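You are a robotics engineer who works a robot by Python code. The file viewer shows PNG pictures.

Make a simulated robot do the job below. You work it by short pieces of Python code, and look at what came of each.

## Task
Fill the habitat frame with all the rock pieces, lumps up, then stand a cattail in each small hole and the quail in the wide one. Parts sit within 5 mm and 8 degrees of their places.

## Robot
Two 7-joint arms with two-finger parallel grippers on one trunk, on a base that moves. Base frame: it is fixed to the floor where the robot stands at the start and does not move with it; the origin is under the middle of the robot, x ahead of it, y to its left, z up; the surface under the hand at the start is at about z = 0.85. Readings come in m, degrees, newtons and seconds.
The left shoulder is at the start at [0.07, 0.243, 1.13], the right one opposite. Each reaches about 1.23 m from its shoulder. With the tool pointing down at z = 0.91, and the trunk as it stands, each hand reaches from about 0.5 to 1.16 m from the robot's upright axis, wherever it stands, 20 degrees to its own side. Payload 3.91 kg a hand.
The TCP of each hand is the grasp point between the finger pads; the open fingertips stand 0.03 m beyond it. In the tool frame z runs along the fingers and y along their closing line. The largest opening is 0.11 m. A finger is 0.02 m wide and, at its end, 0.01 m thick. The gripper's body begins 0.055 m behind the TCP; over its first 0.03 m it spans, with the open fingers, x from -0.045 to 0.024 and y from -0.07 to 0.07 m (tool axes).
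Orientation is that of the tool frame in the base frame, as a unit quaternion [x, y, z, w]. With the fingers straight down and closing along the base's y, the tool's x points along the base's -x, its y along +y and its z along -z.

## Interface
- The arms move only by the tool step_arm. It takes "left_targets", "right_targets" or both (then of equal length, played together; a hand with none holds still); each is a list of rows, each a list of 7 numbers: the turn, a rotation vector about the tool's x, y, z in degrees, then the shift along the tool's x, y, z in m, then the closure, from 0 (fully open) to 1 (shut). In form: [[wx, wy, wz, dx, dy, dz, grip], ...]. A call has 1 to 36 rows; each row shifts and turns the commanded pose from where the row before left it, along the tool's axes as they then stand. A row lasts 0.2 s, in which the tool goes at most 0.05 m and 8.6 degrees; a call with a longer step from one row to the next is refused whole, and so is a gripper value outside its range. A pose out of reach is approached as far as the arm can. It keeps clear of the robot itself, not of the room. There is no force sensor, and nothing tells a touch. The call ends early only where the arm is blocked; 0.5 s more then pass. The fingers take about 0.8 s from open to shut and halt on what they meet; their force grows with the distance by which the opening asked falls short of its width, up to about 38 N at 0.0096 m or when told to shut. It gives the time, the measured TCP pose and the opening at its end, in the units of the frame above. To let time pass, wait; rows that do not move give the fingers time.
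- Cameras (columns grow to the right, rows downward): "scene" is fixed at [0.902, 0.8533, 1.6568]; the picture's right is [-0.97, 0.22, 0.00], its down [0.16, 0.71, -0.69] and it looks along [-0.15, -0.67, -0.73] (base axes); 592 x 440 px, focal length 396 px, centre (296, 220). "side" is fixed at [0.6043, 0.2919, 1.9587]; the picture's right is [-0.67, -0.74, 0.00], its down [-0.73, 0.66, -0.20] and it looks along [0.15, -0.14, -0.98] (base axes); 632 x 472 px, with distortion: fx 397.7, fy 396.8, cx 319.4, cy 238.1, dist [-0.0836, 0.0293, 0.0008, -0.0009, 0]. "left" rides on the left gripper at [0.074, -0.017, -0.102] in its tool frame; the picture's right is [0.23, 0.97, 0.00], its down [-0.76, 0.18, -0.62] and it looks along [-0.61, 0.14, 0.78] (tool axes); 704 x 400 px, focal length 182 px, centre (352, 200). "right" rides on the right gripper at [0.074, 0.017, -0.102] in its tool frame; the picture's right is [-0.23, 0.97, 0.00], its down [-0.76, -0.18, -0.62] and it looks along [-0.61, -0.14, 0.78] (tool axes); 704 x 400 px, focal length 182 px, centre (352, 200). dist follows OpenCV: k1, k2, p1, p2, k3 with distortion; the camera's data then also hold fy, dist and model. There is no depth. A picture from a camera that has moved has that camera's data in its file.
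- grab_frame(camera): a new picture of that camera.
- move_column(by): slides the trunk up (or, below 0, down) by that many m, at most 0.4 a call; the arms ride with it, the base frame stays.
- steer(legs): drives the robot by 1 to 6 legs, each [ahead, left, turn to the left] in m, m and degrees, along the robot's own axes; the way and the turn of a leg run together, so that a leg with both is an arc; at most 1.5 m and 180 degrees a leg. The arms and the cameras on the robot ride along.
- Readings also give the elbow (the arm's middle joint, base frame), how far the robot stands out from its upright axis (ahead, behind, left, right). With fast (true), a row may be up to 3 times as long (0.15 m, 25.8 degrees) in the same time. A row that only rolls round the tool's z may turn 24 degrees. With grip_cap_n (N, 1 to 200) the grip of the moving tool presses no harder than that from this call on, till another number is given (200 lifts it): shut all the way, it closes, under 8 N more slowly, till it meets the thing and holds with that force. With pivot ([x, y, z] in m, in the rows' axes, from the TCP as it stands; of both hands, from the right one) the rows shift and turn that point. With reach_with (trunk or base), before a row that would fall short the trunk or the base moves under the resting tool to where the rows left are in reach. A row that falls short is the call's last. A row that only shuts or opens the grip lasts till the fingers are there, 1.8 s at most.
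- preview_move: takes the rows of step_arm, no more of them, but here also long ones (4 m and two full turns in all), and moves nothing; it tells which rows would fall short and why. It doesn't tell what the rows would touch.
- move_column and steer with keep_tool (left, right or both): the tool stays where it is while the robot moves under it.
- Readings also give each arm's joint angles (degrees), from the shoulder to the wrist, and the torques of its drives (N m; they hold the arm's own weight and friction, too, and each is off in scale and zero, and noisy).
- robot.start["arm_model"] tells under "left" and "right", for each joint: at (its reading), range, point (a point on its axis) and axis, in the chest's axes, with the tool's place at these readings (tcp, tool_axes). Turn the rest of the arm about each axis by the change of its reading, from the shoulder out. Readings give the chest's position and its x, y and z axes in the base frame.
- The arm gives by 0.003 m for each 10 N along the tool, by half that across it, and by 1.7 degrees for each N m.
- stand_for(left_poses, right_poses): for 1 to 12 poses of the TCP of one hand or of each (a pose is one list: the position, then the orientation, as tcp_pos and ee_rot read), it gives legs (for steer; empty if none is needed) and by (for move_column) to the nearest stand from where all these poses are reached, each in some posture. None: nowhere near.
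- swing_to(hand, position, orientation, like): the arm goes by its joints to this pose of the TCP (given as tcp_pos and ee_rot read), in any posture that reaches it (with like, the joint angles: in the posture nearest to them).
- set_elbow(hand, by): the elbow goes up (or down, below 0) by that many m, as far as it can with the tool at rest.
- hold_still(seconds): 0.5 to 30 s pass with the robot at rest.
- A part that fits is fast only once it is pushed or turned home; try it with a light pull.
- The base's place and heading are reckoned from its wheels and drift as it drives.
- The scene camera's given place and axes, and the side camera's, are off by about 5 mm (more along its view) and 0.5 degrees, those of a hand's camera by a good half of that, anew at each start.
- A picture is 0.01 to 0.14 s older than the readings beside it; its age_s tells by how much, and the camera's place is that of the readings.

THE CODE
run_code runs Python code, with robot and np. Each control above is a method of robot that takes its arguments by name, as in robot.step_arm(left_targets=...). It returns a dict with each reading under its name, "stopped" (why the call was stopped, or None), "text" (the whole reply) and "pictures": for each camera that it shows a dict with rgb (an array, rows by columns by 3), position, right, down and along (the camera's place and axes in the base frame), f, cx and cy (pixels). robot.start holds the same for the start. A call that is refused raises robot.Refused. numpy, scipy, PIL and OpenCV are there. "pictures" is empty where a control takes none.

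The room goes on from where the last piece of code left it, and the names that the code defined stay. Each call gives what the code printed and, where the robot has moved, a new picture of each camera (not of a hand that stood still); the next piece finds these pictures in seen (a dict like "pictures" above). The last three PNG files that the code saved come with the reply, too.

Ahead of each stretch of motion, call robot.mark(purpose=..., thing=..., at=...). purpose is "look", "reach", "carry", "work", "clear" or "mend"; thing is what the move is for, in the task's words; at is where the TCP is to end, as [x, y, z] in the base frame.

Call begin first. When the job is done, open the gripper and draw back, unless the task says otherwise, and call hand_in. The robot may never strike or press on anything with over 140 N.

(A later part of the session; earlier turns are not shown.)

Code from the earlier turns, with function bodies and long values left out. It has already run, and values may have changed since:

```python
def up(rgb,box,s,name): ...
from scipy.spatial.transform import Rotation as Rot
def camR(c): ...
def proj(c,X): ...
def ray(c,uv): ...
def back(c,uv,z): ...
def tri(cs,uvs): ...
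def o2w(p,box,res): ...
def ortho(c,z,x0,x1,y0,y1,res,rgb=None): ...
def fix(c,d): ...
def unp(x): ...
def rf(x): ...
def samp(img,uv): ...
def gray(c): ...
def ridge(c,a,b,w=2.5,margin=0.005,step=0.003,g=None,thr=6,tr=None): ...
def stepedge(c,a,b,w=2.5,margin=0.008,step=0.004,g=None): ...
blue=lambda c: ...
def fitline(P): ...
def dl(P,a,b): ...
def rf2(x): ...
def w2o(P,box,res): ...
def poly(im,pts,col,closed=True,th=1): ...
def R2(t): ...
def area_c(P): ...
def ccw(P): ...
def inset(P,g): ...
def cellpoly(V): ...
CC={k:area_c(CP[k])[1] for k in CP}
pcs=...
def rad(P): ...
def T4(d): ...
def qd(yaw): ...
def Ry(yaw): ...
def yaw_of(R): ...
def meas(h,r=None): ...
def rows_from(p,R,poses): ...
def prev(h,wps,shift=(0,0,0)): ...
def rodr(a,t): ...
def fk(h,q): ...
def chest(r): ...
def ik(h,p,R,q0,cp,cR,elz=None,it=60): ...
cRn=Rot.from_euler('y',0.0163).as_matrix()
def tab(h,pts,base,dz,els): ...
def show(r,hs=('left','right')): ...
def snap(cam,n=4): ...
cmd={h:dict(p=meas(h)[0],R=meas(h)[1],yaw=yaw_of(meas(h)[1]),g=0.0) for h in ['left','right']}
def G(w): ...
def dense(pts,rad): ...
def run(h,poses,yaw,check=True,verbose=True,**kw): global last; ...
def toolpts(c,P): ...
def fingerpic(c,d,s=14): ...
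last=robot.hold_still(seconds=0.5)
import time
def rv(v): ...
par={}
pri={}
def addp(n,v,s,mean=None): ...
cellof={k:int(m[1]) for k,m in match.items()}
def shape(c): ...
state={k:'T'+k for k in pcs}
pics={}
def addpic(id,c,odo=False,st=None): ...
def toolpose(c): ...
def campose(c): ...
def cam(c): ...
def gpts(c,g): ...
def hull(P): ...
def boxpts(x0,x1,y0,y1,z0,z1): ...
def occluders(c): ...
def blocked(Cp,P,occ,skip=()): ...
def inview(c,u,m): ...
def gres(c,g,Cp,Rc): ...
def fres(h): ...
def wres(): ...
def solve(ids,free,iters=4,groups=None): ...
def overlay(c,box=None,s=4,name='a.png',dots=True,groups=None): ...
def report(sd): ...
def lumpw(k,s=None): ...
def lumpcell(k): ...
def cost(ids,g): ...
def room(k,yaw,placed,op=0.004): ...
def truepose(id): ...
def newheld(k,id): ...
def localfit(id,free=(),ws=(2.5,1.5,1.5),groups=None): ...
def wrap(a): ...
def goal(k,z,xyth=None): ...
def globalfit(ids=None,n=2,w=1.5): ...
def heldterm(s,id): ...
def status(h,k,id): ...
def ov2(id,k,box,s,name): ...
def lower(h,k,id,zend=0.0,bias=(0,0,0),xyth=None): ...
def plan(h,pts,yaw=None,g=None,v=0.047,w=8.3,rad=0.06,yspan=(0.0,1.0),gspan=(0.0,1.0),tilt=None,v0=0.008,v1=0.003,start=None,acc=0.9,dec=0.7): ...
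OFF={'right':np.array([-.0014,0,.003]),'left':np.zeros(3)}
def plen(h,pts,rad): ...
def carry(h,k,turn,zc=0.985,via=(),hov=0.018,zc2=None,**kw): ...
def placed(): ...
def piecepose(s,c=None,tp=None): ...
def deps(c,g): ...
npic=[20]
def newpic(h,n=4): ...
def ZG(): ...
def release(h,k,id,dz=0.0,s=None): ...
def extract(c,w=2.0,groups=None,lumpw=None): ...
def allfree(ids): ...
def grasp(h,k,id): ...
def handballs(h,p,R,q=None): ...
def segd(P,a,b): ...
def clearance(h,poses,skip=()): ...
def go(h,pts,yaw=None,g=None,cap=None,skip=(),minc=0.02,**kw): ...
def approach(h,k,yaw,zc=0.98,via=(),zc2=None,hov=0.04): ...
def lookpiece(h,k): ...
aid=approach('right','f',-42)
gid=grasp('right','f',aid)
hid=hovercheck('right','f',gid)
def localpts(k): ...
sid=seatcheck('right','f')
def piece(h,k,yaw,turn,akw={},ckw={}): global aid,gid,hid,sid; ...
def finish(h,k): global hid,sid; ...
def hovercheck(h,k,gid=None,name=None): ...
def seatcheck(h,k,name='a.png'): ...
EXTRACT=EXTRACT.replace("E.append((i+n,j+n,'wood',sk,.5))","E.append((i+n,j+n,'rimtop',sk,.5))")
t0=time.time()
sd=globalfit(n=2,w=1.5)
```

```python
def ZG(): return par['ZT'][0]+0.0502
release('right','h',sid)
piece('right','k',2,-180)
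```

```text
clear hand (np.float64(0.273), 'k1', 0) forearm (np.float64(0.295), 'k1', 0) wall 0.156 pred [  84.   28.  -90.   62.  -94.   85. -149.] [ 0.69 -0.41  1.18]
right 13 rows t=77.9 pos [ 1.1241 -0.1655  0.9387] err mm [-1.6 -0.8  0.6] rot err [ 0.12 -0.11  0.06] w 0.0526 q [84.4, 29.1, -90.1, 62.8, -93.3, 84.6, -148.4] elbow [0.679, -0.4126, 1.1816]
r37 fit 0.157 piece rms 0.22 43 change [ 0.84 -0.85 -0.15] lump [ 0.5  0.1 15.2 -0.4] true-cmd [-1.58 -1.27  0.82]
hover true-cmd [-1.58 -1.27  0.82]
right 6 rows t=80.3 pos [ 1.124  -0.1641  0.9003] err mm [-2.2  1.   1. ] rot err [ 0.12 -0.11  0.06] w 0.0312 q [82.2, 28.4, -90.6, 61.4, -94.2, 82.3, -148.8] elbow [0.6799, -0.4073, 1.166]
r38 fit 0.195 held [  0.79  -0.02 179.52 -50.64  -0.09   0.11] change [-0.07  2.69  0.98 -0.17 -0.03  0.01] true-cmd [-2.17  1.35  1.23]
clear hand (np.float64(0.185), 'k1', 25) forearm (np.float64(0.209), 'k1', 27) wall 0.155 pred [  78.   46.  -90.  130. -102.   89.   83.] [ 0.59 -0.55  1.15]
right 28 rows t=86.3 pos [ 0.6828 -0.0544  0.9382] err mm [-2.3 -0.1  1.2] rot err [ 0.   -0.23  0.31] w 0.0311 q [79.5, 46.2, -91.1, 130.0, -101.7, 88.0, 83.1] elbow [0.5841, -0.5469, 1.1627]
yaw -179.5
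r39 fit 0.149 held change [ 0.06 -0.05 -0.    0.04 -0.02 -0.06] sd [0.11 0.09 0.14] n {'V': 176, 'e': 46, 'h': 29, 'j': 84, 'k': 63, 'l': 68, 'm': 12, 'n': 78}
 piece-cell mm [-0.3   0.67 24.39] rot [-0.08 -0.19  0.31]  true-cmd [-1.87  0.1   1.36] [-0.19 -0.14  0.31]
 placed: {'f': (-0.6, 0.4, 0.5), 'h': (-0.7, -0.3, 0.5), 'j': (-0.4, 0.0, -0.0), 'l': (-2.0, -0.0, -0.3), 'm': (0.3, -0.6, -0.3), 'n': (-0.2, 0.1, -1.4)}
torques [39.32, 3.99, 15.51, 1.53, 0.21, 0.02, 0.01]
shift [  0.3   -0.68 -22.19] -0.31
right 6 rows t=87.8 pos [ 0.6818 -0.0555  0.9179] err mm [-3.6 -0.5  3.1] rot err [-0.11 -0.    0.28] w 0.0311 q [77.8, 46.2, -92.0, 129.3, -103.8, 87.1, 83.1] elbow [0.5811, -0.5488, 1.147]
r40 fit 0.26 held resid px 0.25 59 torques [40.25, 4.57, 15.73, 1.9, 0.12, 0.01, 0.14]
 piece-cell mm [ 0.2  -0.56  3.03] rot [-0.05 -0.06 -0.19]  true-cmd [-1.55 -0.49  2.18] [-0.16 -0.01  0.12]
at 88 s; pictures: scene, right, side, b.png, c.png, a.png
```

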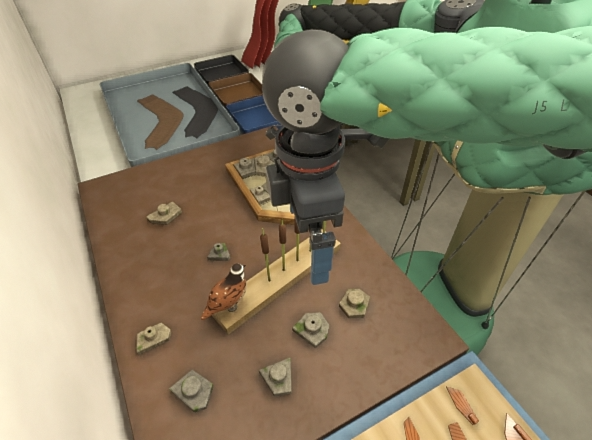

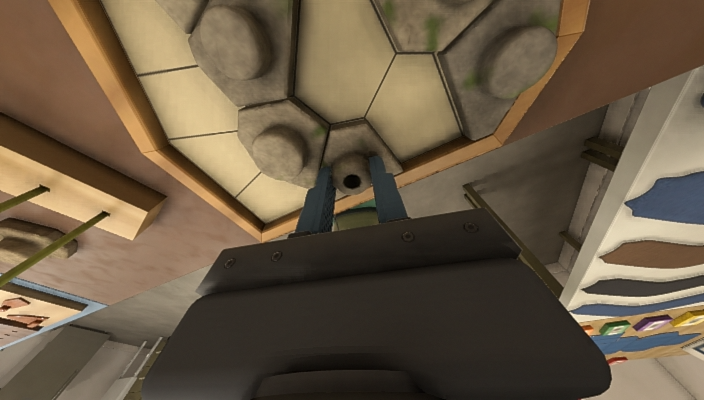

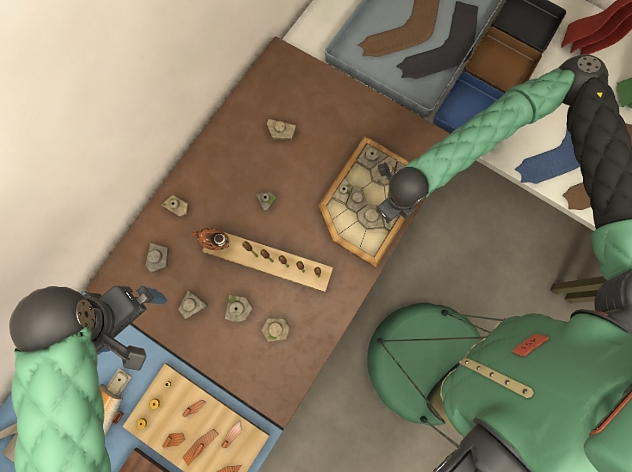

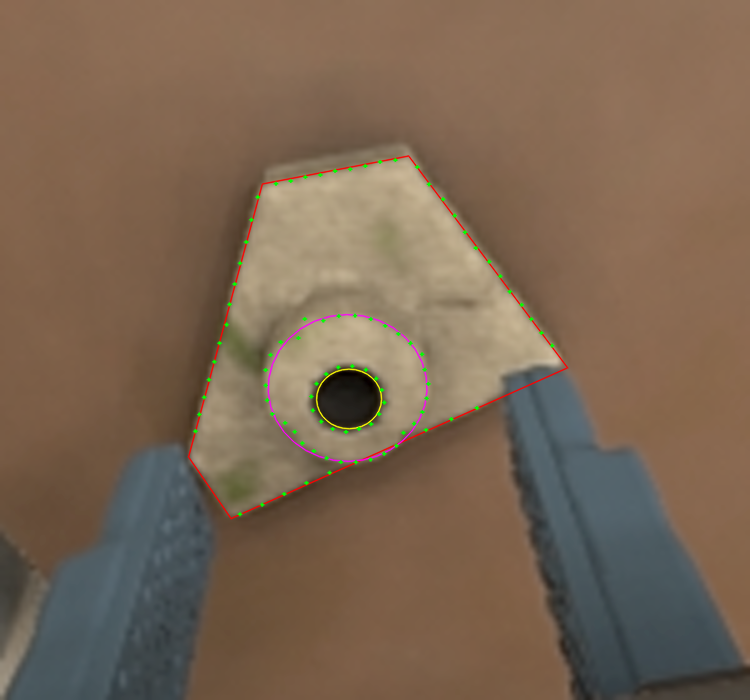

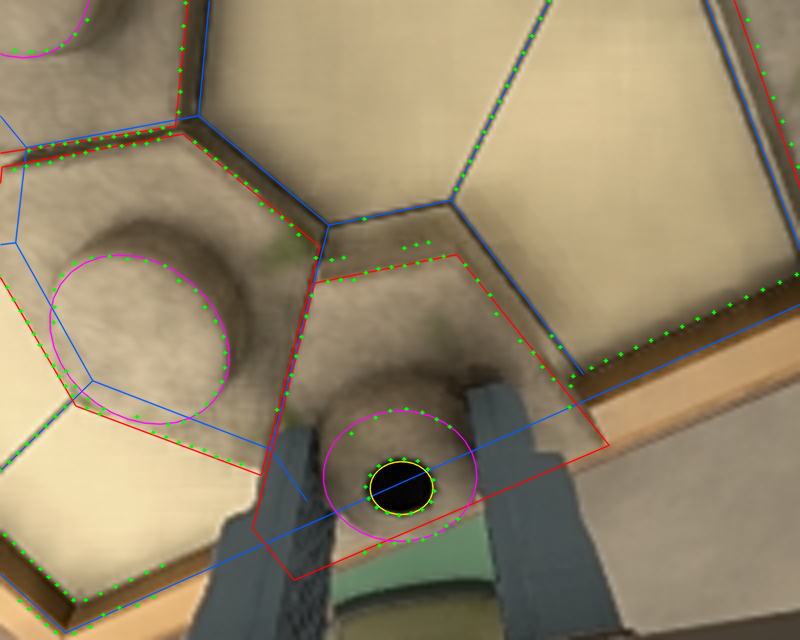

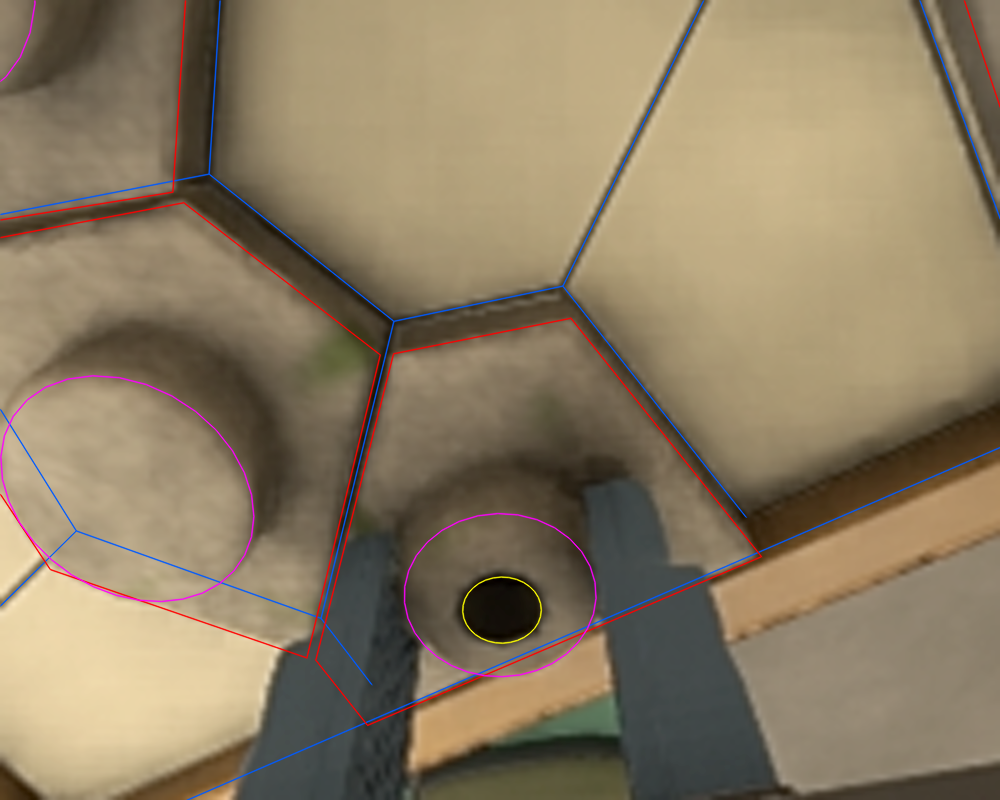

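```python
OFF['right']=np.array([-.0017,-.0007,.002])
release('right','k',sid)
piece('right','g',-150,99)
```

```text
clear hand (np.float64(0.081), 'k5', 12) forearm (np.float64(0.112), 'k5', 12) wall 0.17 pred [ 83.  13. -90.  80. -97.  87.  37.] [ 0.73 -0.27  1.16]
right 13 rows t=91.8 pos [0.9531 0.1776 0.9399] err mm [-2.8 -0.5  1.8] rot err [ 0.11  0.03 -0.09] w 0.0436 q [83.4, 13.7, -90.0, 81.6, -96.5, 87.0, 38.0] elbow [0.7228, -0.2743, 1.1683]
r41 fit 0.15 piece rms 0.42 32 change [0.3  0.06 0.59] lump [ 0.1  0.2 10.8 -0.2] true-cmd [-2.32 -0.29  2.7 ]
hover true-cmd [-2.32 -0.29  2.7 ]
right 6 rows t=94.4 pos [0.9535 0.1764 0.9003] err mm [-2.8 -1.6  2.8] rot err [ 0.14 -0.08  0.02] w 0.022 q [81.3, 13.4, -91.3, 80.5, -98.3, 84.9, 37.4] elbow [0.7198, -0.2698, 1.148]
r42 fit 0.155 held [ -0.23  -0.58  50.12 -50.48  -0.09  -0.07] change [ 0.06  0.51 -0.05 -0.37 -0.    0.01] true-cmd [-1.57 -1.71  3.  ]
clear hand (np.float64(0.067), 'k1', 15) forearm (np.float64(0.104), 'k5', 0) wall 0.17 pred [ 84.  32. -94. 111. -98.  86. -50.] [ 0.68 -0.43  1.17]
right 17 rows t=98.1 pos [0.7992 0.0473 0.9393] err mm [-2.5 -1.2  2.5] rot err [0.05 0.1  0.06] w 0.022 q [84.6, 32.1, -93.7, 111.7, -97.2, 85.3, -50.1] elbow [0.667, -0.4382, 1.1777]
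yaw -50.1
r43 fit 0.157 held change [ 0.07 -0.02 -0.04 -0.03 -0.   -0.02] sd [0.13 0.16 0.23] n {'V': 144, 'g': 48, 'i': 1, 'j': 86, 'k': 79, 'm': 36, 'n': 33}
 piece-cell mm [-0.62 -0.43 24.88] rot [0.02 0.11 0.01]  true-cmd [-2.26 -1.19  1.91] [0.14 0.1  0.05]
 placed: {'f': (-0.6, 0.4, 0.5), 'h': (-0.7, -0.3, 0.5), 'j': (-0.4, -0.0, 0.1), 'k': (0.1, -0.7, -1.1), 'l': (-1.9, -0.1, -0.3), 'm': (0.4, -0.6, -0.4), 'n': (-0.2, 0.0, -1.4)}
torques [47.83, 2.1, 18.73, 0.13, 0.34, 0.01, -0.12]
shift [  0.62   0.43 -22.68] -0.01
right 6 rows t=99.7 pos [0.8009 0.0468 0.9167] err mm [-1.5 -2.2  2.5] rot err [0.1  0.21 0.06] w 0.022 q [83.2, 31.8, -94.6, 110.9, -98.7, 84.2, -50.3] elbow [0.6644, -0.4354, 1.1664]
r44 fit 0.222 held resid px 0.11 48 torques [47.73, 0.61, 17.78, -1.03, -0.23, -0.1, -0.04]
 piece-cell mm [0.16 0.11 2.35] rot [-0.03  0.21  0.03]  true-cmd [-2.01 -1.03  2.05] [0.09 0.2  0.08]
at 100 s; pictures: scene, right, side, b.png, c.png, a.png
```

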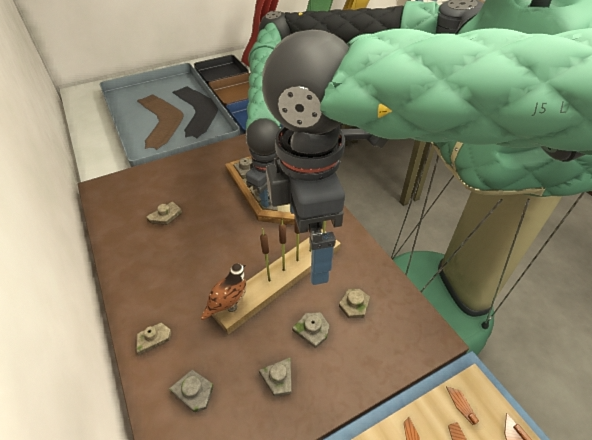

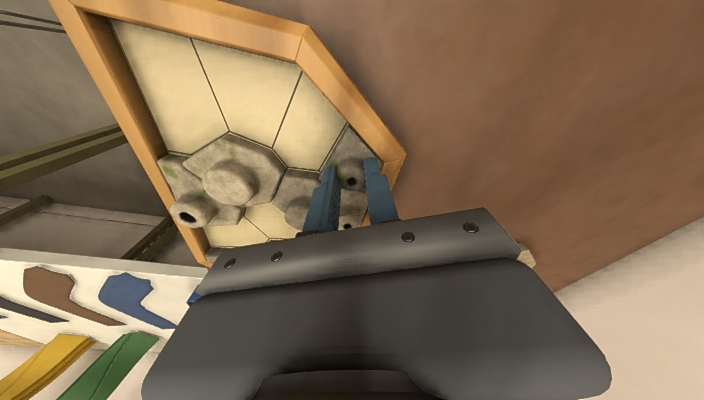

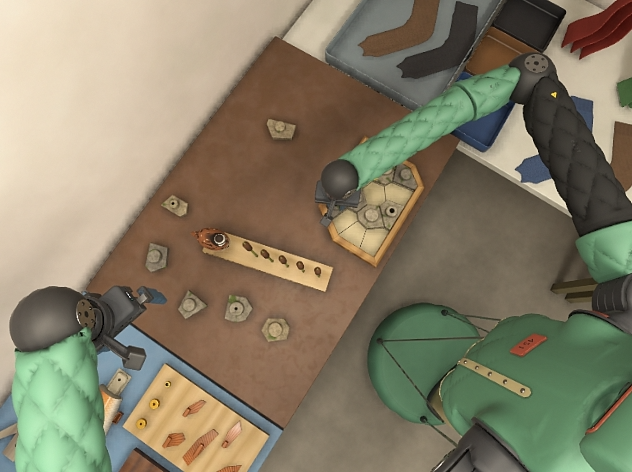

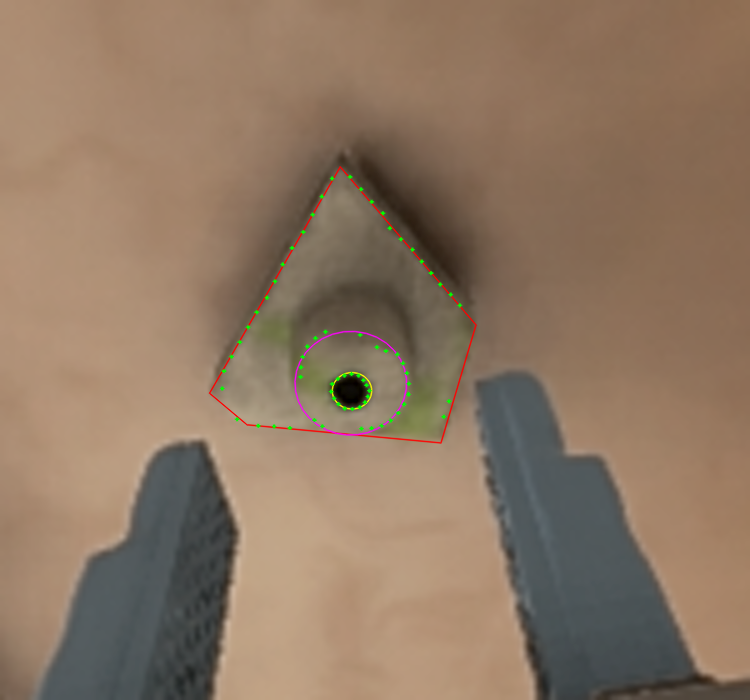

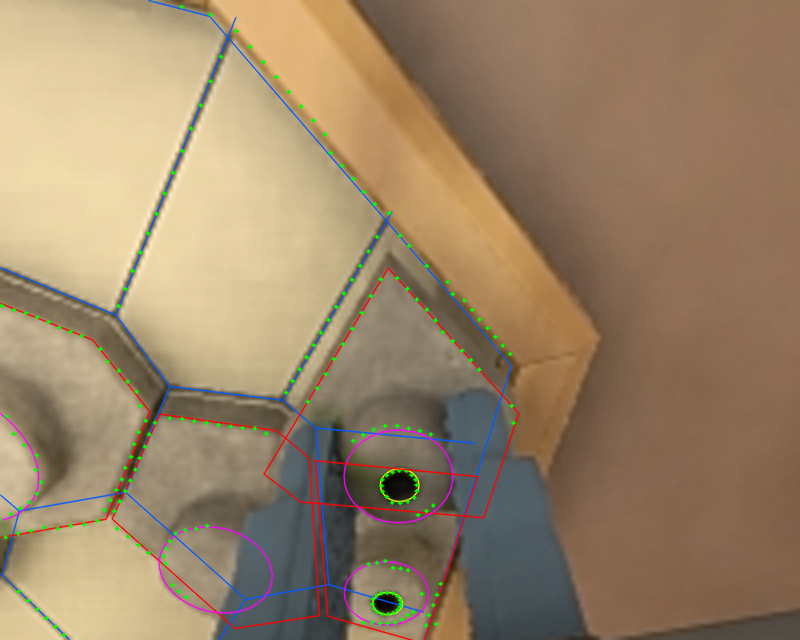

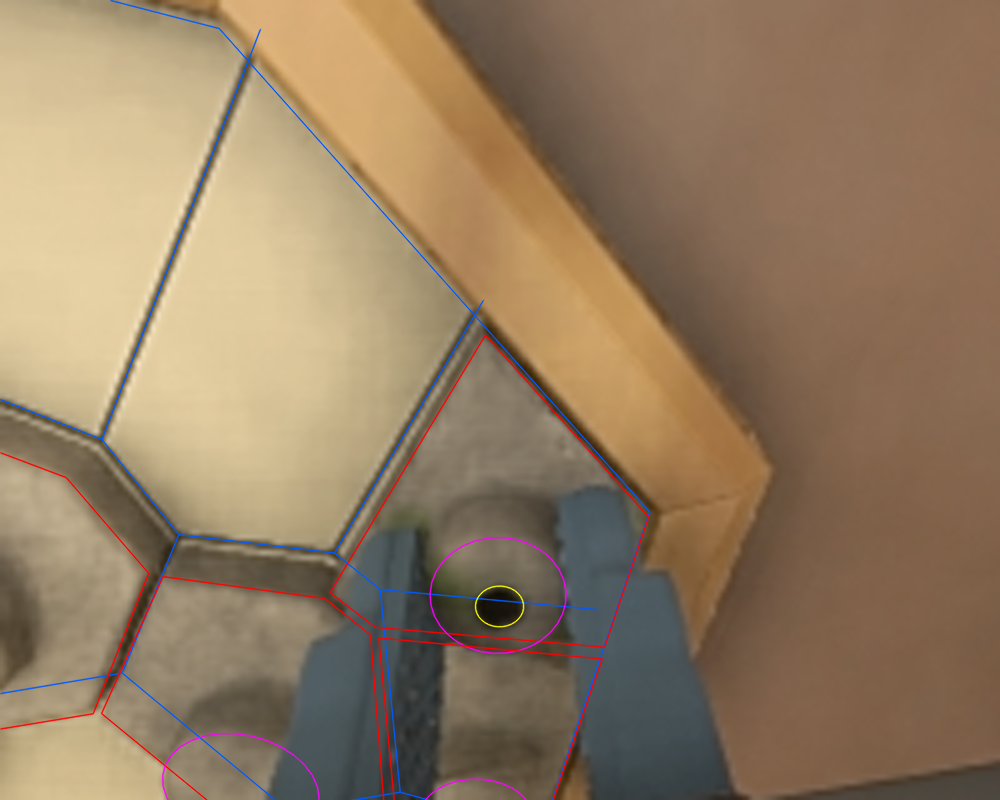

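```python
release('right','g',sid)
piece('right','i',-45,-107)
```

```text
clear hand (np.float64(0.067), 'k1', 0) forearm (np.float64(0.14), 'k1', 0) wall 0.132 pred [ 85.  20. -92.  65. -93.  85. -89.] [ 0.72 -0.33  1.18]
right 12 rows t=103.1 pos [1.0935 0.0023 0.9398] err mm [-1.3  0.2  1.7] rot err [-0.21  0.09  0.23] w 0.0542 q [85.2, 20.0, -91.2, 65.8, -93.3, 85.3, -89.4] elbow [0.7079, -0.3315, 1.1831]
r45 fit 0.106 piece rms 0.18 46 change [0.3  0.09 0.13] lump [ 0.3 -0.2 15.8 -0.2] true-cmd [-2.01 -0.13  2.57]
hover true-cmd [-2.01 -0.13  2.57]
right 6 rows t=105.8 pos [1.0944 0.0021 0.9012] err mm [-0.8  0.4  3.6] rot err [ 0.11 -0.04  0.33] w 0.0311 q [83.0, 19.6, -91.9, 64.7, -94.5, 82.8, -89.9] elbow [0.7063, -0.3266, 1.1604]
r46 fit 0.062 held [ -0.45  -0.15 152.17 -50.96  -0.09   0.04] change [-0.07  1.09 -0.26  0.05  0.02 -0.01] true-cmd [-1.09  0.08  3.33]
clear hand (np.float64(0.114), 'k1', 14) forearm (np.float64(0.127), 'k1', 18) wall 0.131 pred [  81.   36.  -93.  129. -101.   88.   66.] [ 0.66 -0.47  1.15]
right 19 rows t=109.9 pos [0.6588 0.0315 0.94  ] err mm [-1.3 -1.7  2.7] rot err [0.   0.   0.18] w 0.0311 q [82.1, 36.0, -93.4, 129.4, -100.4, 87.8, 65.8] elbow [0.6437, -0.4704, 1.1571]
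yaw -152.2
r47 fit 0.16 held change [ 0.06  0.01 -0.13 -0.03  0.05 -0.03] sd [0.12 0.12 0.21] n {'V': 75, 'h': 52, 'i': 63, 'j': 91, 'k': 89, 'l': 63, 'n': 52}
 piece-cell mm [ 0.91 -0.83 25.82] rot [ 0.04  0.07 -0.13]  true-cmd [-0.67 -1.49  2.85] [ 0.    0.07 -0.  ]
 placed: {'f': (-0.6, 0.4, 0.5), 'g': (0.2, 0.1, 0.0), 'h': (-0.7, -0.4, 0.6), 'j': (-0.4, -0.0, 0.4), 'k': (0.0, -0.8, -1.5), 'l': (-1.9, -0.1, -0.3), 'm': (0.4, -0.6, -0.4), 'n': (-0.2, -0.0, -1.2)}
torques [42.38, 3.13, 15.44, 0.87, 0.12, -0.04, -0.01]
shift [ -0.91   0.83 -23.62] 0.13
right 6 rows t=111.3 pos [0.6565 0.0329 0.9177] err mm [-2.7 -1.1  4. ] rot err [0.   0.   0.05] w 0.0311 q [80.5, 35.8, -94.6, 129.0, -102.9, 87.0, 65.9] elbow [0.6442, -0.4702, 1.1453]
r48 fit 0.255 held resid px 0.18 50 torques [40.39, 2.45, 14.91, 1.45, 0.22, -0.09, -0.02]
 piece-cell mm [-0.96  0.16  2.56] rot [-0.01  0.08 -0.09]  true-cmd [-1.63 -1.28  3.22] [-0.06  0.08 -0.09]
at 111 s; pictures: scene, right, side, b.png, c.png, a.png
```

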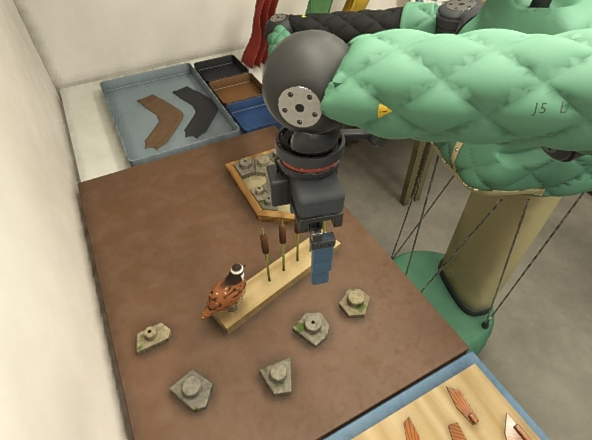

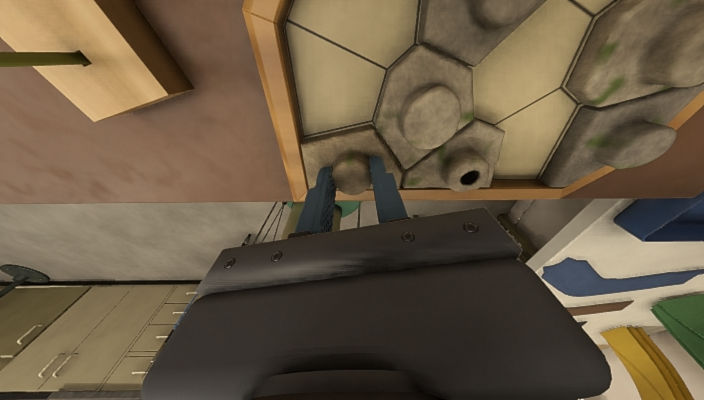

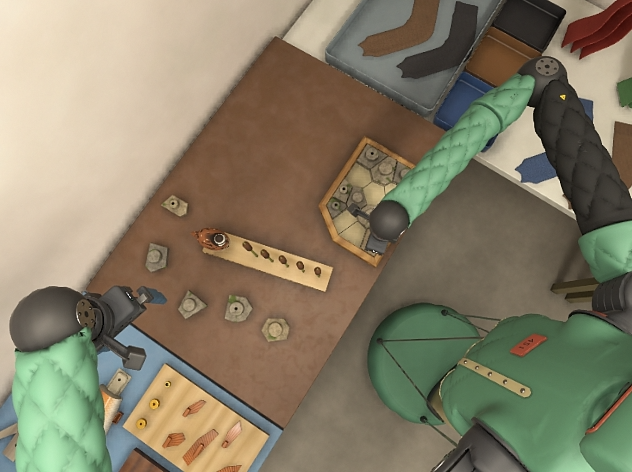

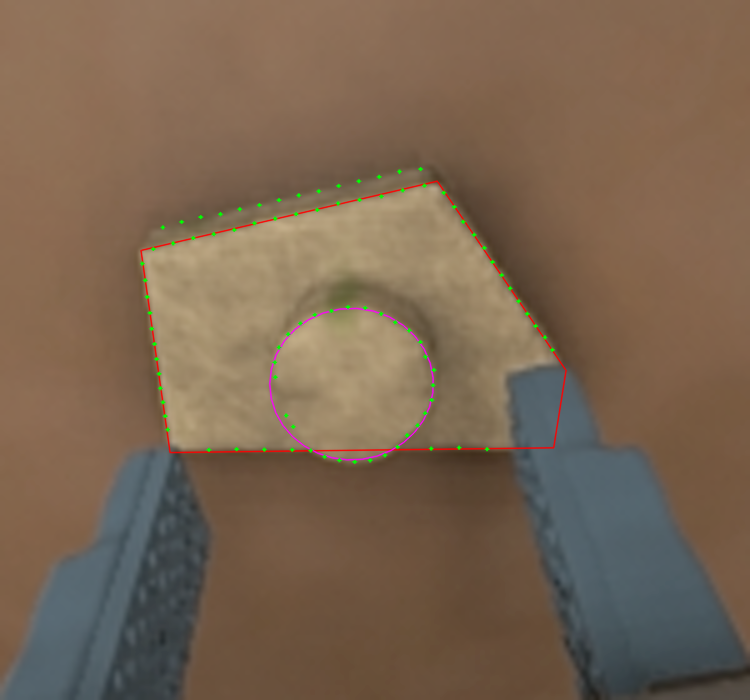

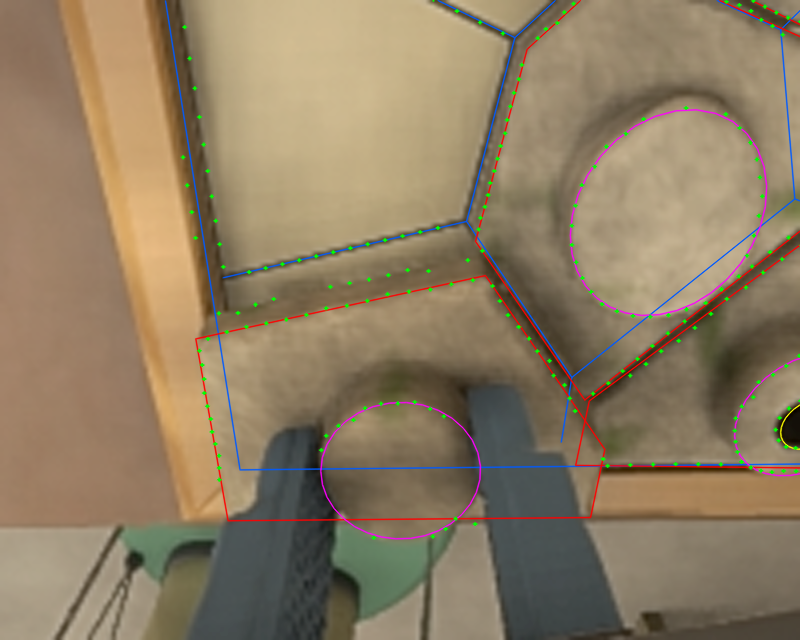

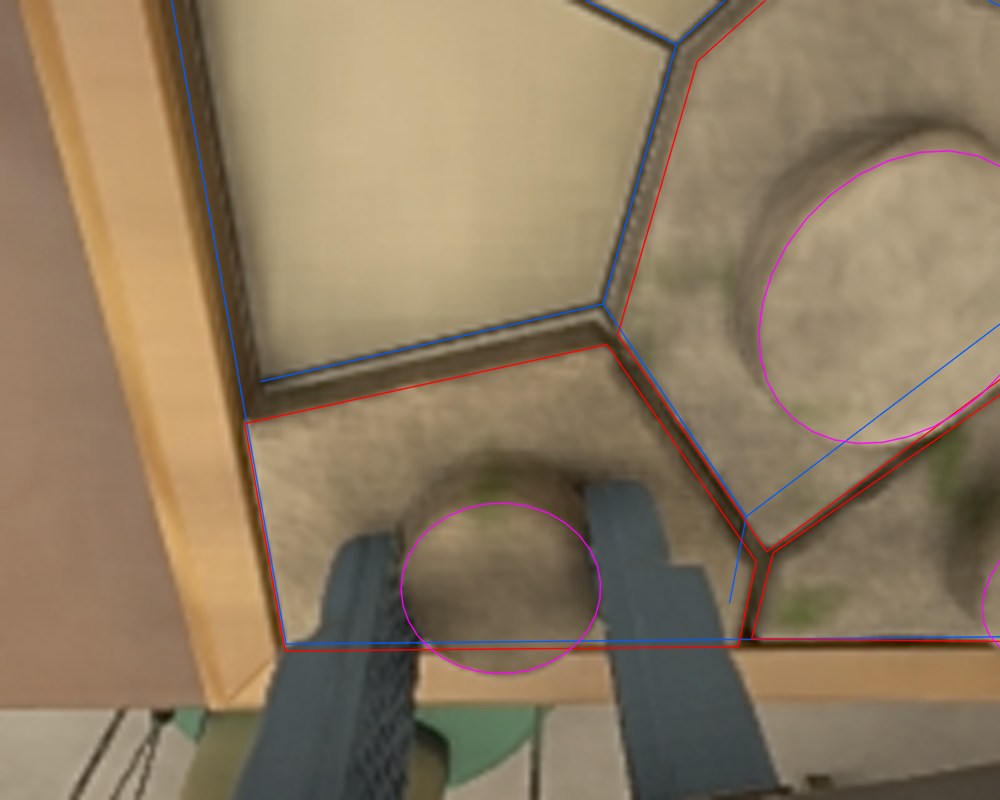

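```python
release('right','i',sid)
robot.mark(purpose='clear',thing='rock piece',at=[0.70,-0.42,1.08])
c=cmd['right']; go('right',[np.r_[c['p'][:2],1.0],(0.70,-0.42,1.08)],None,0.0,rad=0.07,gspan=(0.15,1),v1=0.01)
show(last,['left']); print(last['chest position'])
cpn=np.array(last['chest position'])+(.009,0,0); pe=np.r_[lumpw('e'),1.17]
for elz in(0.08,0.11,0.14):
    q,e,E=ik('left',pe,Ry(30),[110,70,-110,130,95,-90,80],cpn,cRn,elz=elz); print(q.round(0),e,E)
    # follow the working path with least joint motion
    p0=pe.copy(); y0=30; qq=q.copy()
    for nm,p1,y1 in [('e',np.r_[lumpw('e'),.9],30),('',np.r_[lumpw('e'),1.15],30),('',np.r_[CC[13],1.15],-55),('13',np.r_[CC[13],.915],-55),('',np.r_[CC[13],1.12],-55),('',np.r_[lumpw('d'),1.12],-20),('d',np.r_[lumpw('d'),.9],-20),('',np.r_[lumpw('d'),1.15],-20),('',np.r_[CC[3],1.15],-43),('3',np.r_[CC[3],.915],-43),('',np.r_[CC[3],1.12],-43),('',np.r_[lumpw('b'),1.12],0),('b',np.r_[lumpw('b'),.9],0)]:
        for t in np.linspace(0,1,9)[1:]: qq,e,E=ik('left',p0+(p1-p0)*t,Ry(y0+(y1-y0)*t),qq,cpn,cRn)
        p0,y0=p1,y1
        if nm: print('   ',nm,qq.round(0),E.round(2))
```

```text
clear hand (np.float64(0.116), 'k1', 0) forearm (np.float64(0.123), 'k1', 0) wall 0.494 pred [ 91.  84. -85. 124. -87.  95.  12.] [ 0.3  -0.71  1.23]
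right 14 rows t=116.1 pos [ 0.6994 -0.4209  1.081 ] err mm [-0.6 -0.9  1. ] rot err [0.44 0.11 0.16] w 0.1078 q [88.9, 83.3, -83.0, 123.6, -86.8, 94.5, 12.3] elbow [0.288, -0.714, 1.2296]
t 116.1 stopped None
left [0.8117 0.5309 1.3014] yaw 0.00 zaxis [-0.002 -0.002 -1.   ] w 0.1098 [-21.6, 125.7, 28.1, 103.2, 122.5, -84.4, 27.1] elbow [0.3445, 0.7324, 1.522]
[0.1287, 0.061, 1.2272]
[115.  73. -99. 132. 105. -95.  90.] 1.8143613598475827e-06 [0.3767 0.8079 1.3033]
    e [  95.   72. -114.  132.   78.  -75.   92.] [0.4  0.8  1.23]
    13 [  92.   16. -105.  108.   87.  -76.   36.] [0.73 0.42 1.23]
    d [  93.   68. -109.  117.   83.  -75.   31.] [0.44 0.79 1.23]
    3 [  92.   15. -105.   99.   89.  -75.   40.] [0.73 0.41 1.23]
    b [  90.   49. -106.   74.   95.  -75.   24.] [0.58 0.69 1.22]
[ 126.   72. -112.  132.  106.  -92.   89.] 7.583902938007592e-07 [0.3685 0.8053 1.3335]
    e [ 105.   70. -126.  132.   79.  -71.   93.] [0.41 0.8  1.26]
    13 [  98.   14. -112.  108.   91.  -69.   36.] [0.73 0.4  1.28]
    d [ 102.   66. -120.  117.   85.  -70.   31.] [0.45 0.78 1.26]
    3 [  98.   13. -112.   99.   95.  -68.   40.] [0.73 0.39 1.29]
    b [  96.   47. -116.   74.  100.  -70.   24.] [0.59 0.68 1.25]
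[ 136.   70. -123.  132.  107.  -88.   88.] 3.7427091861483297e-06 [0.3609 0.8006 1.3636]
    e [ 114.   67. -136.  132.   80.  -66.   94.] [0.42 0.79 1.3 ]
    13 [ 103.   12. -117.  108.   95.  -63.   36.] [0.72 0.38 1.33]
    d [ 109.   64. -129.  117.   87.  -67.   31.] [0.46 0.77 1.29]
    3 [ 103.   11. -118.   99.   99.  -63.   39.] [0.73 0.37 1.33]
    b [ 101.   46. -124.   74.  105.  -67.   23.] [0.6  0.67 1.28]
at 116 s; pictures: scene, right, side
```

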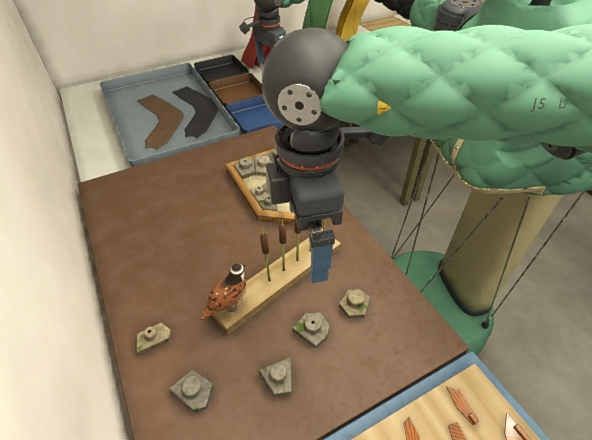

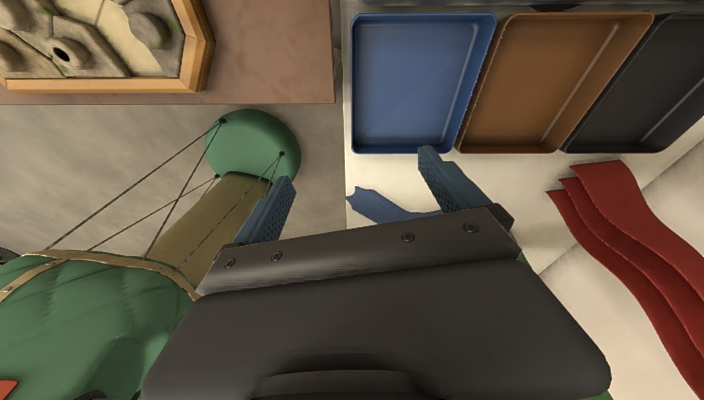

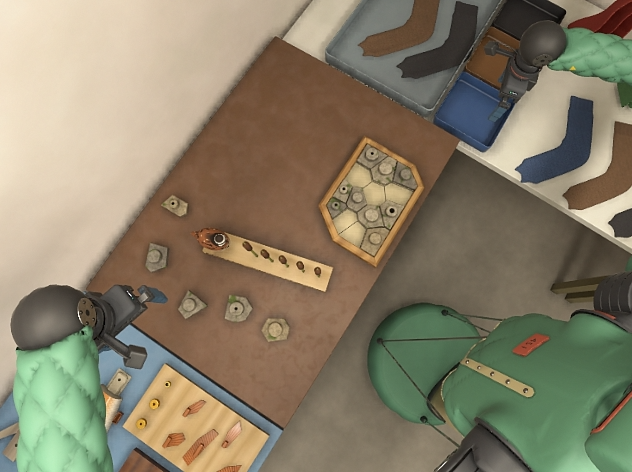

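```python
qL,e,E=ik('left',pe,Ry(30),[110,70,-110,130,95,-90,80],cpn,cRn,elz=0.12); q0=np.array(last['left_joint angles'])
path=[fk('left',q0+(qL-q0)*t) for t in np.linspace(0,1,9)]
for p,R,pts,_ in path: print((cpn+cRn@p).round(2),R[:,2].round(2),(cpn+cRn@pts[3]).round(2))
assert min((cpn+cRn@p)[2] for p,_,_,_ in path)>1.12
robot.mark(purpose='reach',thing='rock piece',at=[float(v) for v in np.r_[lumpw('e'),ZG()]])
last=robot.swing_to(hand='left',position=[float(v) for v in pe],orientation=Ry(30).as_quat().tolist(),like=[float(v) for v in qL])
show(last,['left'])
cmd['left']=dict(p=pe.copy(),R=Ry(30),yaw=30.,g=0.)
lid=newpic('left',6); sd,e=localfit(lid); tp,tR=truepose(lid); print(e,(tp-pe)*1e3,np.degrees((tR*Ry(30).inv()).as_rotvec()))
```

```text
[0.81 0.53 1.3 ] [ 0.01  0.   -1.  ] [0.35 0.73 1.52]
[0.74 0.63 1.3 ] [ 0.05 -0.03 -1.  ] [0.25 0.77 1.49]
[0.68 0.68 1.26] [ 0.07 -0.11 -0.99] [0.18 0.8  1.43]
[0.65 0.68 1.21] [ 0.07 -0.21 -0.97] [0.15 0.83 1.35]
[0.65 0.63 1.16] [ 0.06 -0.3  -0.95] [0.17 0.84 1.28]
[0.66 0.56 1.14] [ 0.02 -0.33 -0.94] [0.22 0.84 1.24]
[0.67 0.49 1.14] [-0.01 -0.29 -0.96] [0.28 0.84 1.24]
[0.67 0.43 1.15] [-0.01 -0.18 -0.98] [0.34 0.82 1.27]
[0.66 0.4  1.17] [ 0.02 -0.   -1.  ] [0.37 0.8  1.34]
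t 126.9 stopped None
left [0.661  0.3985 1.169 ] yaw 29.91 zaxis [-0.0033 -0.003  -1.    ] w 0.1098 [123.8, 72.3, -109.4, 132.4, 106.0, -92.7, 88.7] elbow [0.3624, 0.8073, 1.3297]
0.11442293858108167 [ 0.8185 -0.6414  0.0163] [-0.3173  0.21   -0.2166]
at 127 s; pictures: scene, left, side
```

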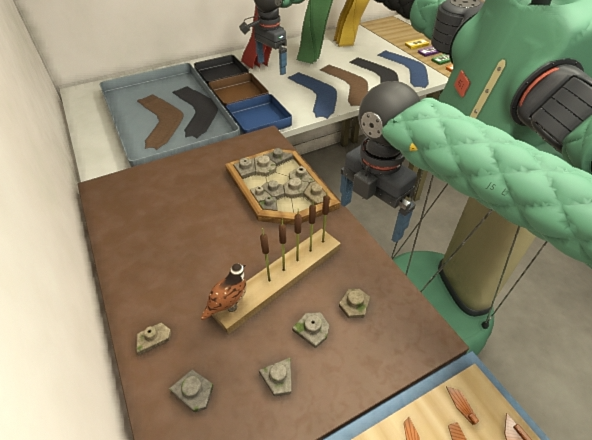

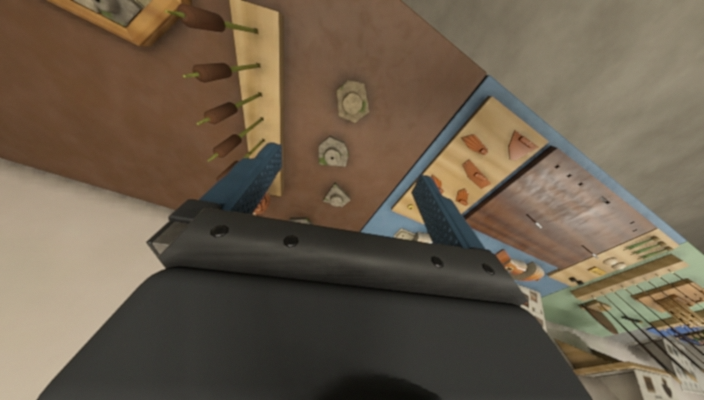

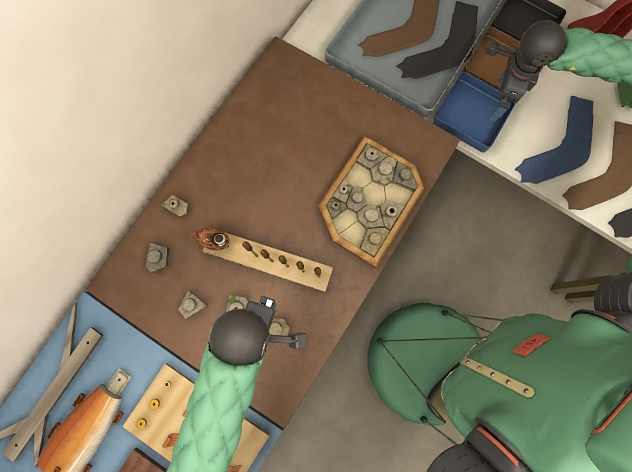

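```python
for n in('side','scene'):
    c=addpic(n+'9',snap(n,4),st={k:s for k,s in state.items() if s[0]=='F'}); extract(c,1.5)
def handballs(h,p,R,q=None):
    sg=1 if h=='right' else -1; held=any(s[0]=='H' for s in state.values())
    B=[((-.01,y,z),.036) for y in(-.04,0,.04) for z in(-.088,-.12)]+[((.09,.02*sg,-.125),.034),((.05,.01*sg,-.135),.02)]
    if FINGERS: B+=[((0,y,z),.018) for y in(-.035,.035) for z in(-.04,-.01,.018)]
    if held: B+=[((x,y,.042),.022) for x in(-.025,.025) for y in(-.025,.025)]
    B+=[((0,0,-.19),.065)]
    P=p+R.apply(np.array([b[0] for b in B])); r=np.array([b[1] for b in B]); return P,r
FINGERS=True
def carry(h,k,turn,zc=0.985,via=(),hov=0.018,zc2=None,rad=0.04,ys=(0.02,0.02),**kw):
    c=cmd[h]; p,yaw=goal(k,par['ZF'][0]+hov); yaw=c['yaw']+turn+wrap(yaw-c['yaw']-turn)
    robot.mark(purpose='carry',thing='rock piece',at=[float(v) for v in p-(0,0,hov)]); p=p-OFF[h]
    pts=[np.r_[c['p'][:2],zc]]+list(via)+[np.r_[p[:2],zc2 or zc],p]; L=plen(h,pts,rad)
    go(h,pts,yaw,rad=rad,yspan=(ys[0]/L,1-ys[1]/L),**kw); print('yaw',round(yaw,1))
def approach(h,k,yaw,zc=0.98,via=(),zc2=None,hov=0.04,rad=0.035):
    c=cmd[h]; tgt=np.r_[lumpw(k),ZG()]; robot.mark(purpose='reach',thing='rock piece',at=[float(v) for v in tgt])
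    e=tgt+(0,0,hov)-OFF[h]; pts=[np.r_[c['p'][:2],zc]]+list(via)+[np.r_[e[:2],zc2 or zc],e]; L=plen(h,pts,rad)
    go(h,pts,yaw,G(2*par['L'+k][2]+0.022),rad=rad,yspan=(0.025/L,1-0.03/L),gspan=(0.04/L,.8))
    return lookpiece(h,k)
OFF['left']=np.array([0.001,-0.0005,0.0])
go('left',[np.r_[lumpw('e'),ZG()+0.04]-OFF['left']],None,G(0.058))
aid=lookpiece('left','e')
gid=grasp('left','e',aid)
carry('left','e',-85,zc=1.16,zc2=1.14,hov=0.025,rad=0.13,ys=(0.12,0.05))
hid=hovercheck('left','e',gid,name='c.png')
```

```text
clear hand (np.float64(0.085), 'k3', 5) forearm (np.float64(0.114), 'k2', 8) wall 0.461 pred [ 107.   71. -121.  134.   82.  -75.   92.] [0.4  0.8  1.27]
left 9 rows t=129.0 pos [0.6582 0.3973 0.9406] err mm [ 0.5 -1.5  0.5] rot err [ 0.03 -0.11 -0.23] w 0.0584 q [106.9, 71.4, -121.8, 133.7, 82.4, -74.7, 91.8] elbow [0.389, 0.8025, 1.2688]
l50 fit 0.129 piece rms 0.24 67 change [-0.31  0.07 -0.55] lump [-0.5  0.6 18.1 -0.8] true-cmd [ 0.09 -1.77  0.4 ]
hover true-cmd [ 0.09 -1.77  0.4 ]
left 6 rows t=131.1 pos [0.6577 0.3987 0.8998] err mm [-0.2 -1.   0. ] rot err [ 0.19  0.17 -0.09] w 0.0364 q [104.3, 70.2, -124.3, 132.4, 79.0, -71.5, 92.5] elbow [0.3996, 0.7991, 1.2592]
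Traceback (most recent call last):
  File "code44", line 25, in <module>
    gid=grasp('left','e',aid)
  File "code32", line 106, in grasp
    id=newpic(h); c=pics[id]; c['ontable']=True; localfit(id,groups=['V']+[o for o in pcs if o!=k],ws=(2.5,1.5))
                                                 ~~~~~~~~^^^^^^^^^^^^^^^^^^^^^^^^^^^^^^^^^^^^^^^^^^^^^^^^^^^^^^^
  File "code22", line 9, in localfit
    extract(c,w,groups); sd,e=solve([id],['d'+id]+list(free),2,groups)
                              ~~~~~^^^^^^^^^^^^^^^^^^^^^^^^^^^^^^^^^^^
  File "code18", line 231, in solve
    r=np.concatenate(r0); ps=np.concatenate([pri[n][1] for n in free]); pe=np.concatenate([par[n]-pri[n][0] for n in free]); dx=np.zeros(N); rob=np.arange(len(r))<ro[len(terms)]
ValueError: need at least one array to concatenate
at 131 s; pictures: scene, left, side, b.png
```

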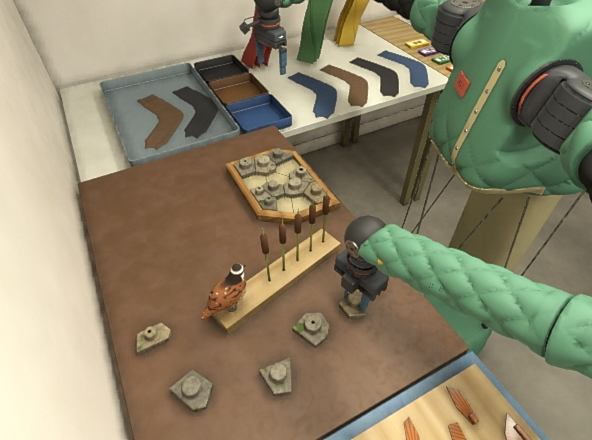

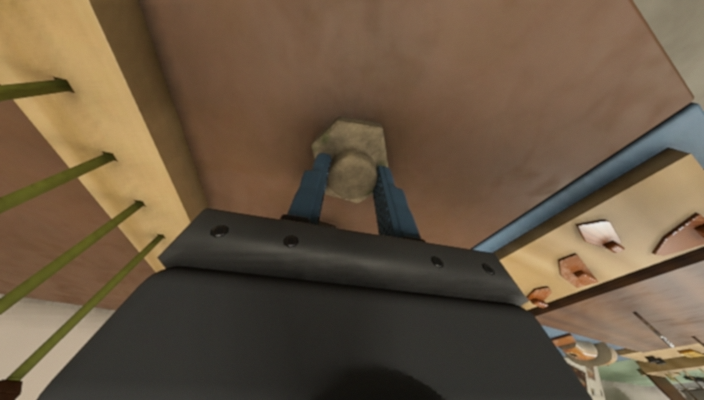

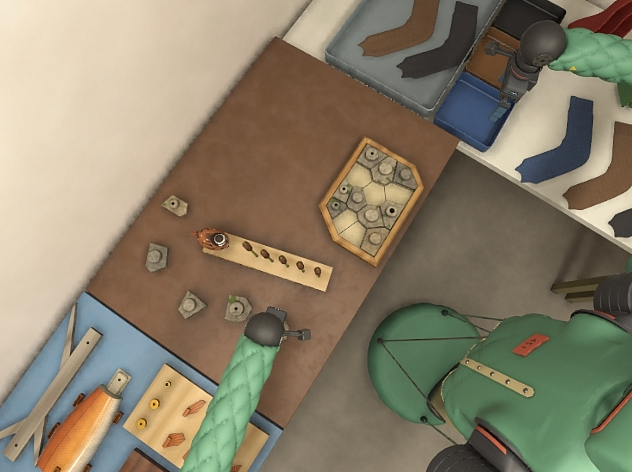

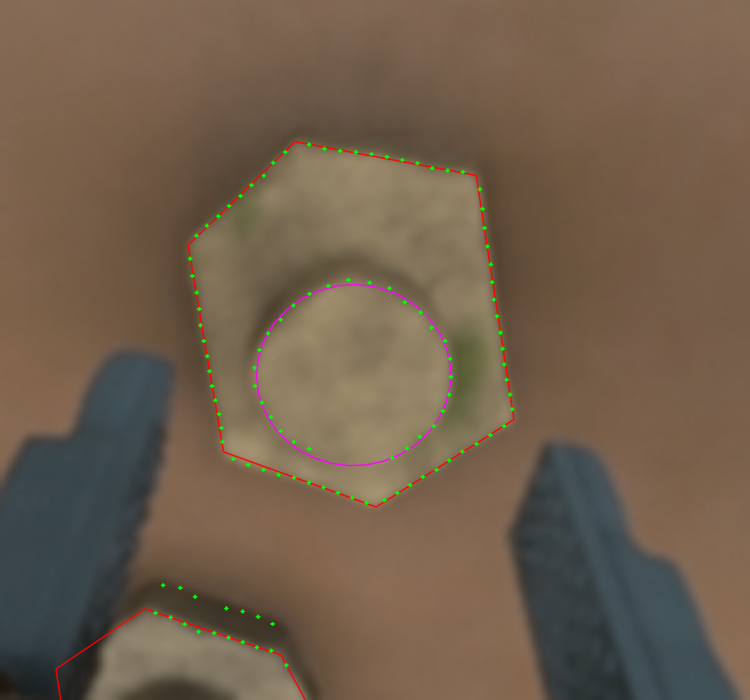

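```python
def aftergrasp(h,k,id,off):
    c=pics[id]; c['ontable']=True
    want=cmd[h]['p']+off-c['pt']; pri['d'+id][0][3:]=want*.6; par['d'+id][3:]=want*.6; pri['d'+id][1][3:]=.0005
    gs=['V']+[o for o in pcs if o!=k]
    if extract(c,2.5,gs): localfit(id,groups=gs,ws=(2.5,1.5))
    s=newheld(k,id); c['st'][k]=s; pri[s][1][3]=.002; heldterm(s,id); v0=par[s].copy(); sd,e=localfit(id,[s]); tp,tR=truepose(id)
    print(id,'fit',round(e,3),'held',(par[s]*[1e3,1e3,57.3,1e3,57.3,57.3]).round(2),'change',((par[s]-v0)*[1e3,1e3,57.3,1e3,57.3,57.3]).round(2),'true-cmd',((tp-cmd[h]['p'])*1e3).round(2))
    return id
def grasp(h,k,id):
    p,R=truepose(id); c=cmd[h]; tgt=np.r_[lumpw(k),ZG()]; dlt=tgt-p; off=p-c['p']
    robot.mark(purpose='reach',thing='rock piece',at=[float(v) for v in tgt])
    end=c['p']+dlt
    poses,y=plan(h,[end+(0,0,0.022),end],None,G(2*par['L'+k][2]+0.011),v=0.025,rad=0.012)
    poses+=[poses[-1],(poses[-1][0],poses[-1][1],1.0)]
    run(h,poses,y,grip_cap_n=20)
    assert abs(last[h+'_width']-2*par['L'+k][2])<0.005,'odd width'
    return aftergrasp(h,k,newpic(h),off)
gid=aftergrasp('left','e','l%d'%npic[0],np.array([.0001,-.0018,.0004]))
OFF['left']=np.array([0.0003,-0.001,0.0003])
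carry('left','e',-85,zc=1.16,zc2=1.14,hov=0.025,rad=0.13,ys=(0.12,0.05))
hid=hovercheck('left','e',gid,name='c.png')
```

```text
l51 fit 0.128 held [  0.7    0.18  55.48 -49.64  -0.33  -0.24] change [ 0.17  0.42  0.24  0.4  -0.06 -0.18] true-cmd [ 0.27 -1.54 -0.11]
clear hand (np.float64(0.017), 'k2', 9) forearm (np.float64(0.091), 'k2', 21) wall 0.462 pred [  99.   15. -110.  108.   92.  -71.   36.] [0.73 0.41 1.29]
Traceback (most recent call last):
  File "code45", line 21, in <module>
    carry('left','e',-85,zc=1.16,zc2=1.14,hov=0.025,rad=0.13,ys=(0.12,0.05))
    ~~~~~^^^^^^^^^^^^^^^^^^^^^^^^^^^^^^^^^^^^^^^^^^^^^^^^^^^^^^^^^^^^^^^^^^^
  File "code44", line 16, in carry
    go(h,pts,yaw,rad=rad,yspan=(ys[0]/L,1-ys[1]/L),**kw); print('yaw',round(yaw,1))
    ~~^^^^^^^^^^^^^^^^^^^^^^^^^^^^^^^^^^^^^^^^^^^^^^^^^^
  File "code34", line 21, in go
    assert cl[0][0]>minc and cl[1][0]>0.02 and cl[2]>0.012,'too close'
           ^^^^^^^^^^^^^^^^^^^^^^^^^^^^^^^^^^^^^^^^^^^^^^^
AssertionError: too close
at 131 s; pictures: none, as the robot has not moved
```

```python
carry('left','e',-85,zc=1.19,zc2=1.16,hov=0.025,rad=0.13,ys=(0.12,0.05))
hid=hovercheck('left','e',gid,name='c.png')
overlay(pics[hid],(150,0,600,240),3,'a.png')
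```

```text
clear hand (np.float64(0.039), 'k1', 10) forearm (np.float64(0.091), 'k2', 22) wall 0.462 pred [  99.   15. -110.  108.   92.  -71.   36.] [0.73 0.41 1.29]
left 23 rows t=136.3 pos [ 0.7536 -0.0622  0.9396] err mm [-0.2 -0.2  1.9] rot err [0.11 0.2  0.19] w 0.0364 q [99.0, 15.7, -110.0, 108.7, 92.4, -70.6, 36.0] elbow [0.7164, 0.4148, 1.2973]
yaw -55.5
l52 fit 0.166 held change [ 0.04 -0.01  0.16 -0.27 -0.08  0.05] sd [0.13 0.11 0.15] n {'V': 47, 'e': 66, 'f': 5, 'g': 66, 'h': 9, 'j': 94, 'k': 91, 'l': 24, 'm': 79, 'n': 66}
 piece-cell mm [-0.76  1.4  25.74] rot [-0.2   0.46  0.19]  true-cmd [-0.27  0.28  1.31] [0.18 0.23 0.03]
 placed: {'f': (-0.6, 0.4, 0.5), 'g': (0.2, 0.5, 0.7), 'h': (-0.7, -0.4, 0.8), 'i': (-1.3, 0.2, -0.0), 'j': (-0.4, 0.0, 0.5), 'k': (-0.1, -1.0, -1.3), 'l': (-1.9, -0.2, -0.3), 'm': (0.4, -0.6, -0.5), 'n': (-0.1, -0.1, -1.1)}
at 136 s; pictures: scene, left, side, c.png, a.png
```

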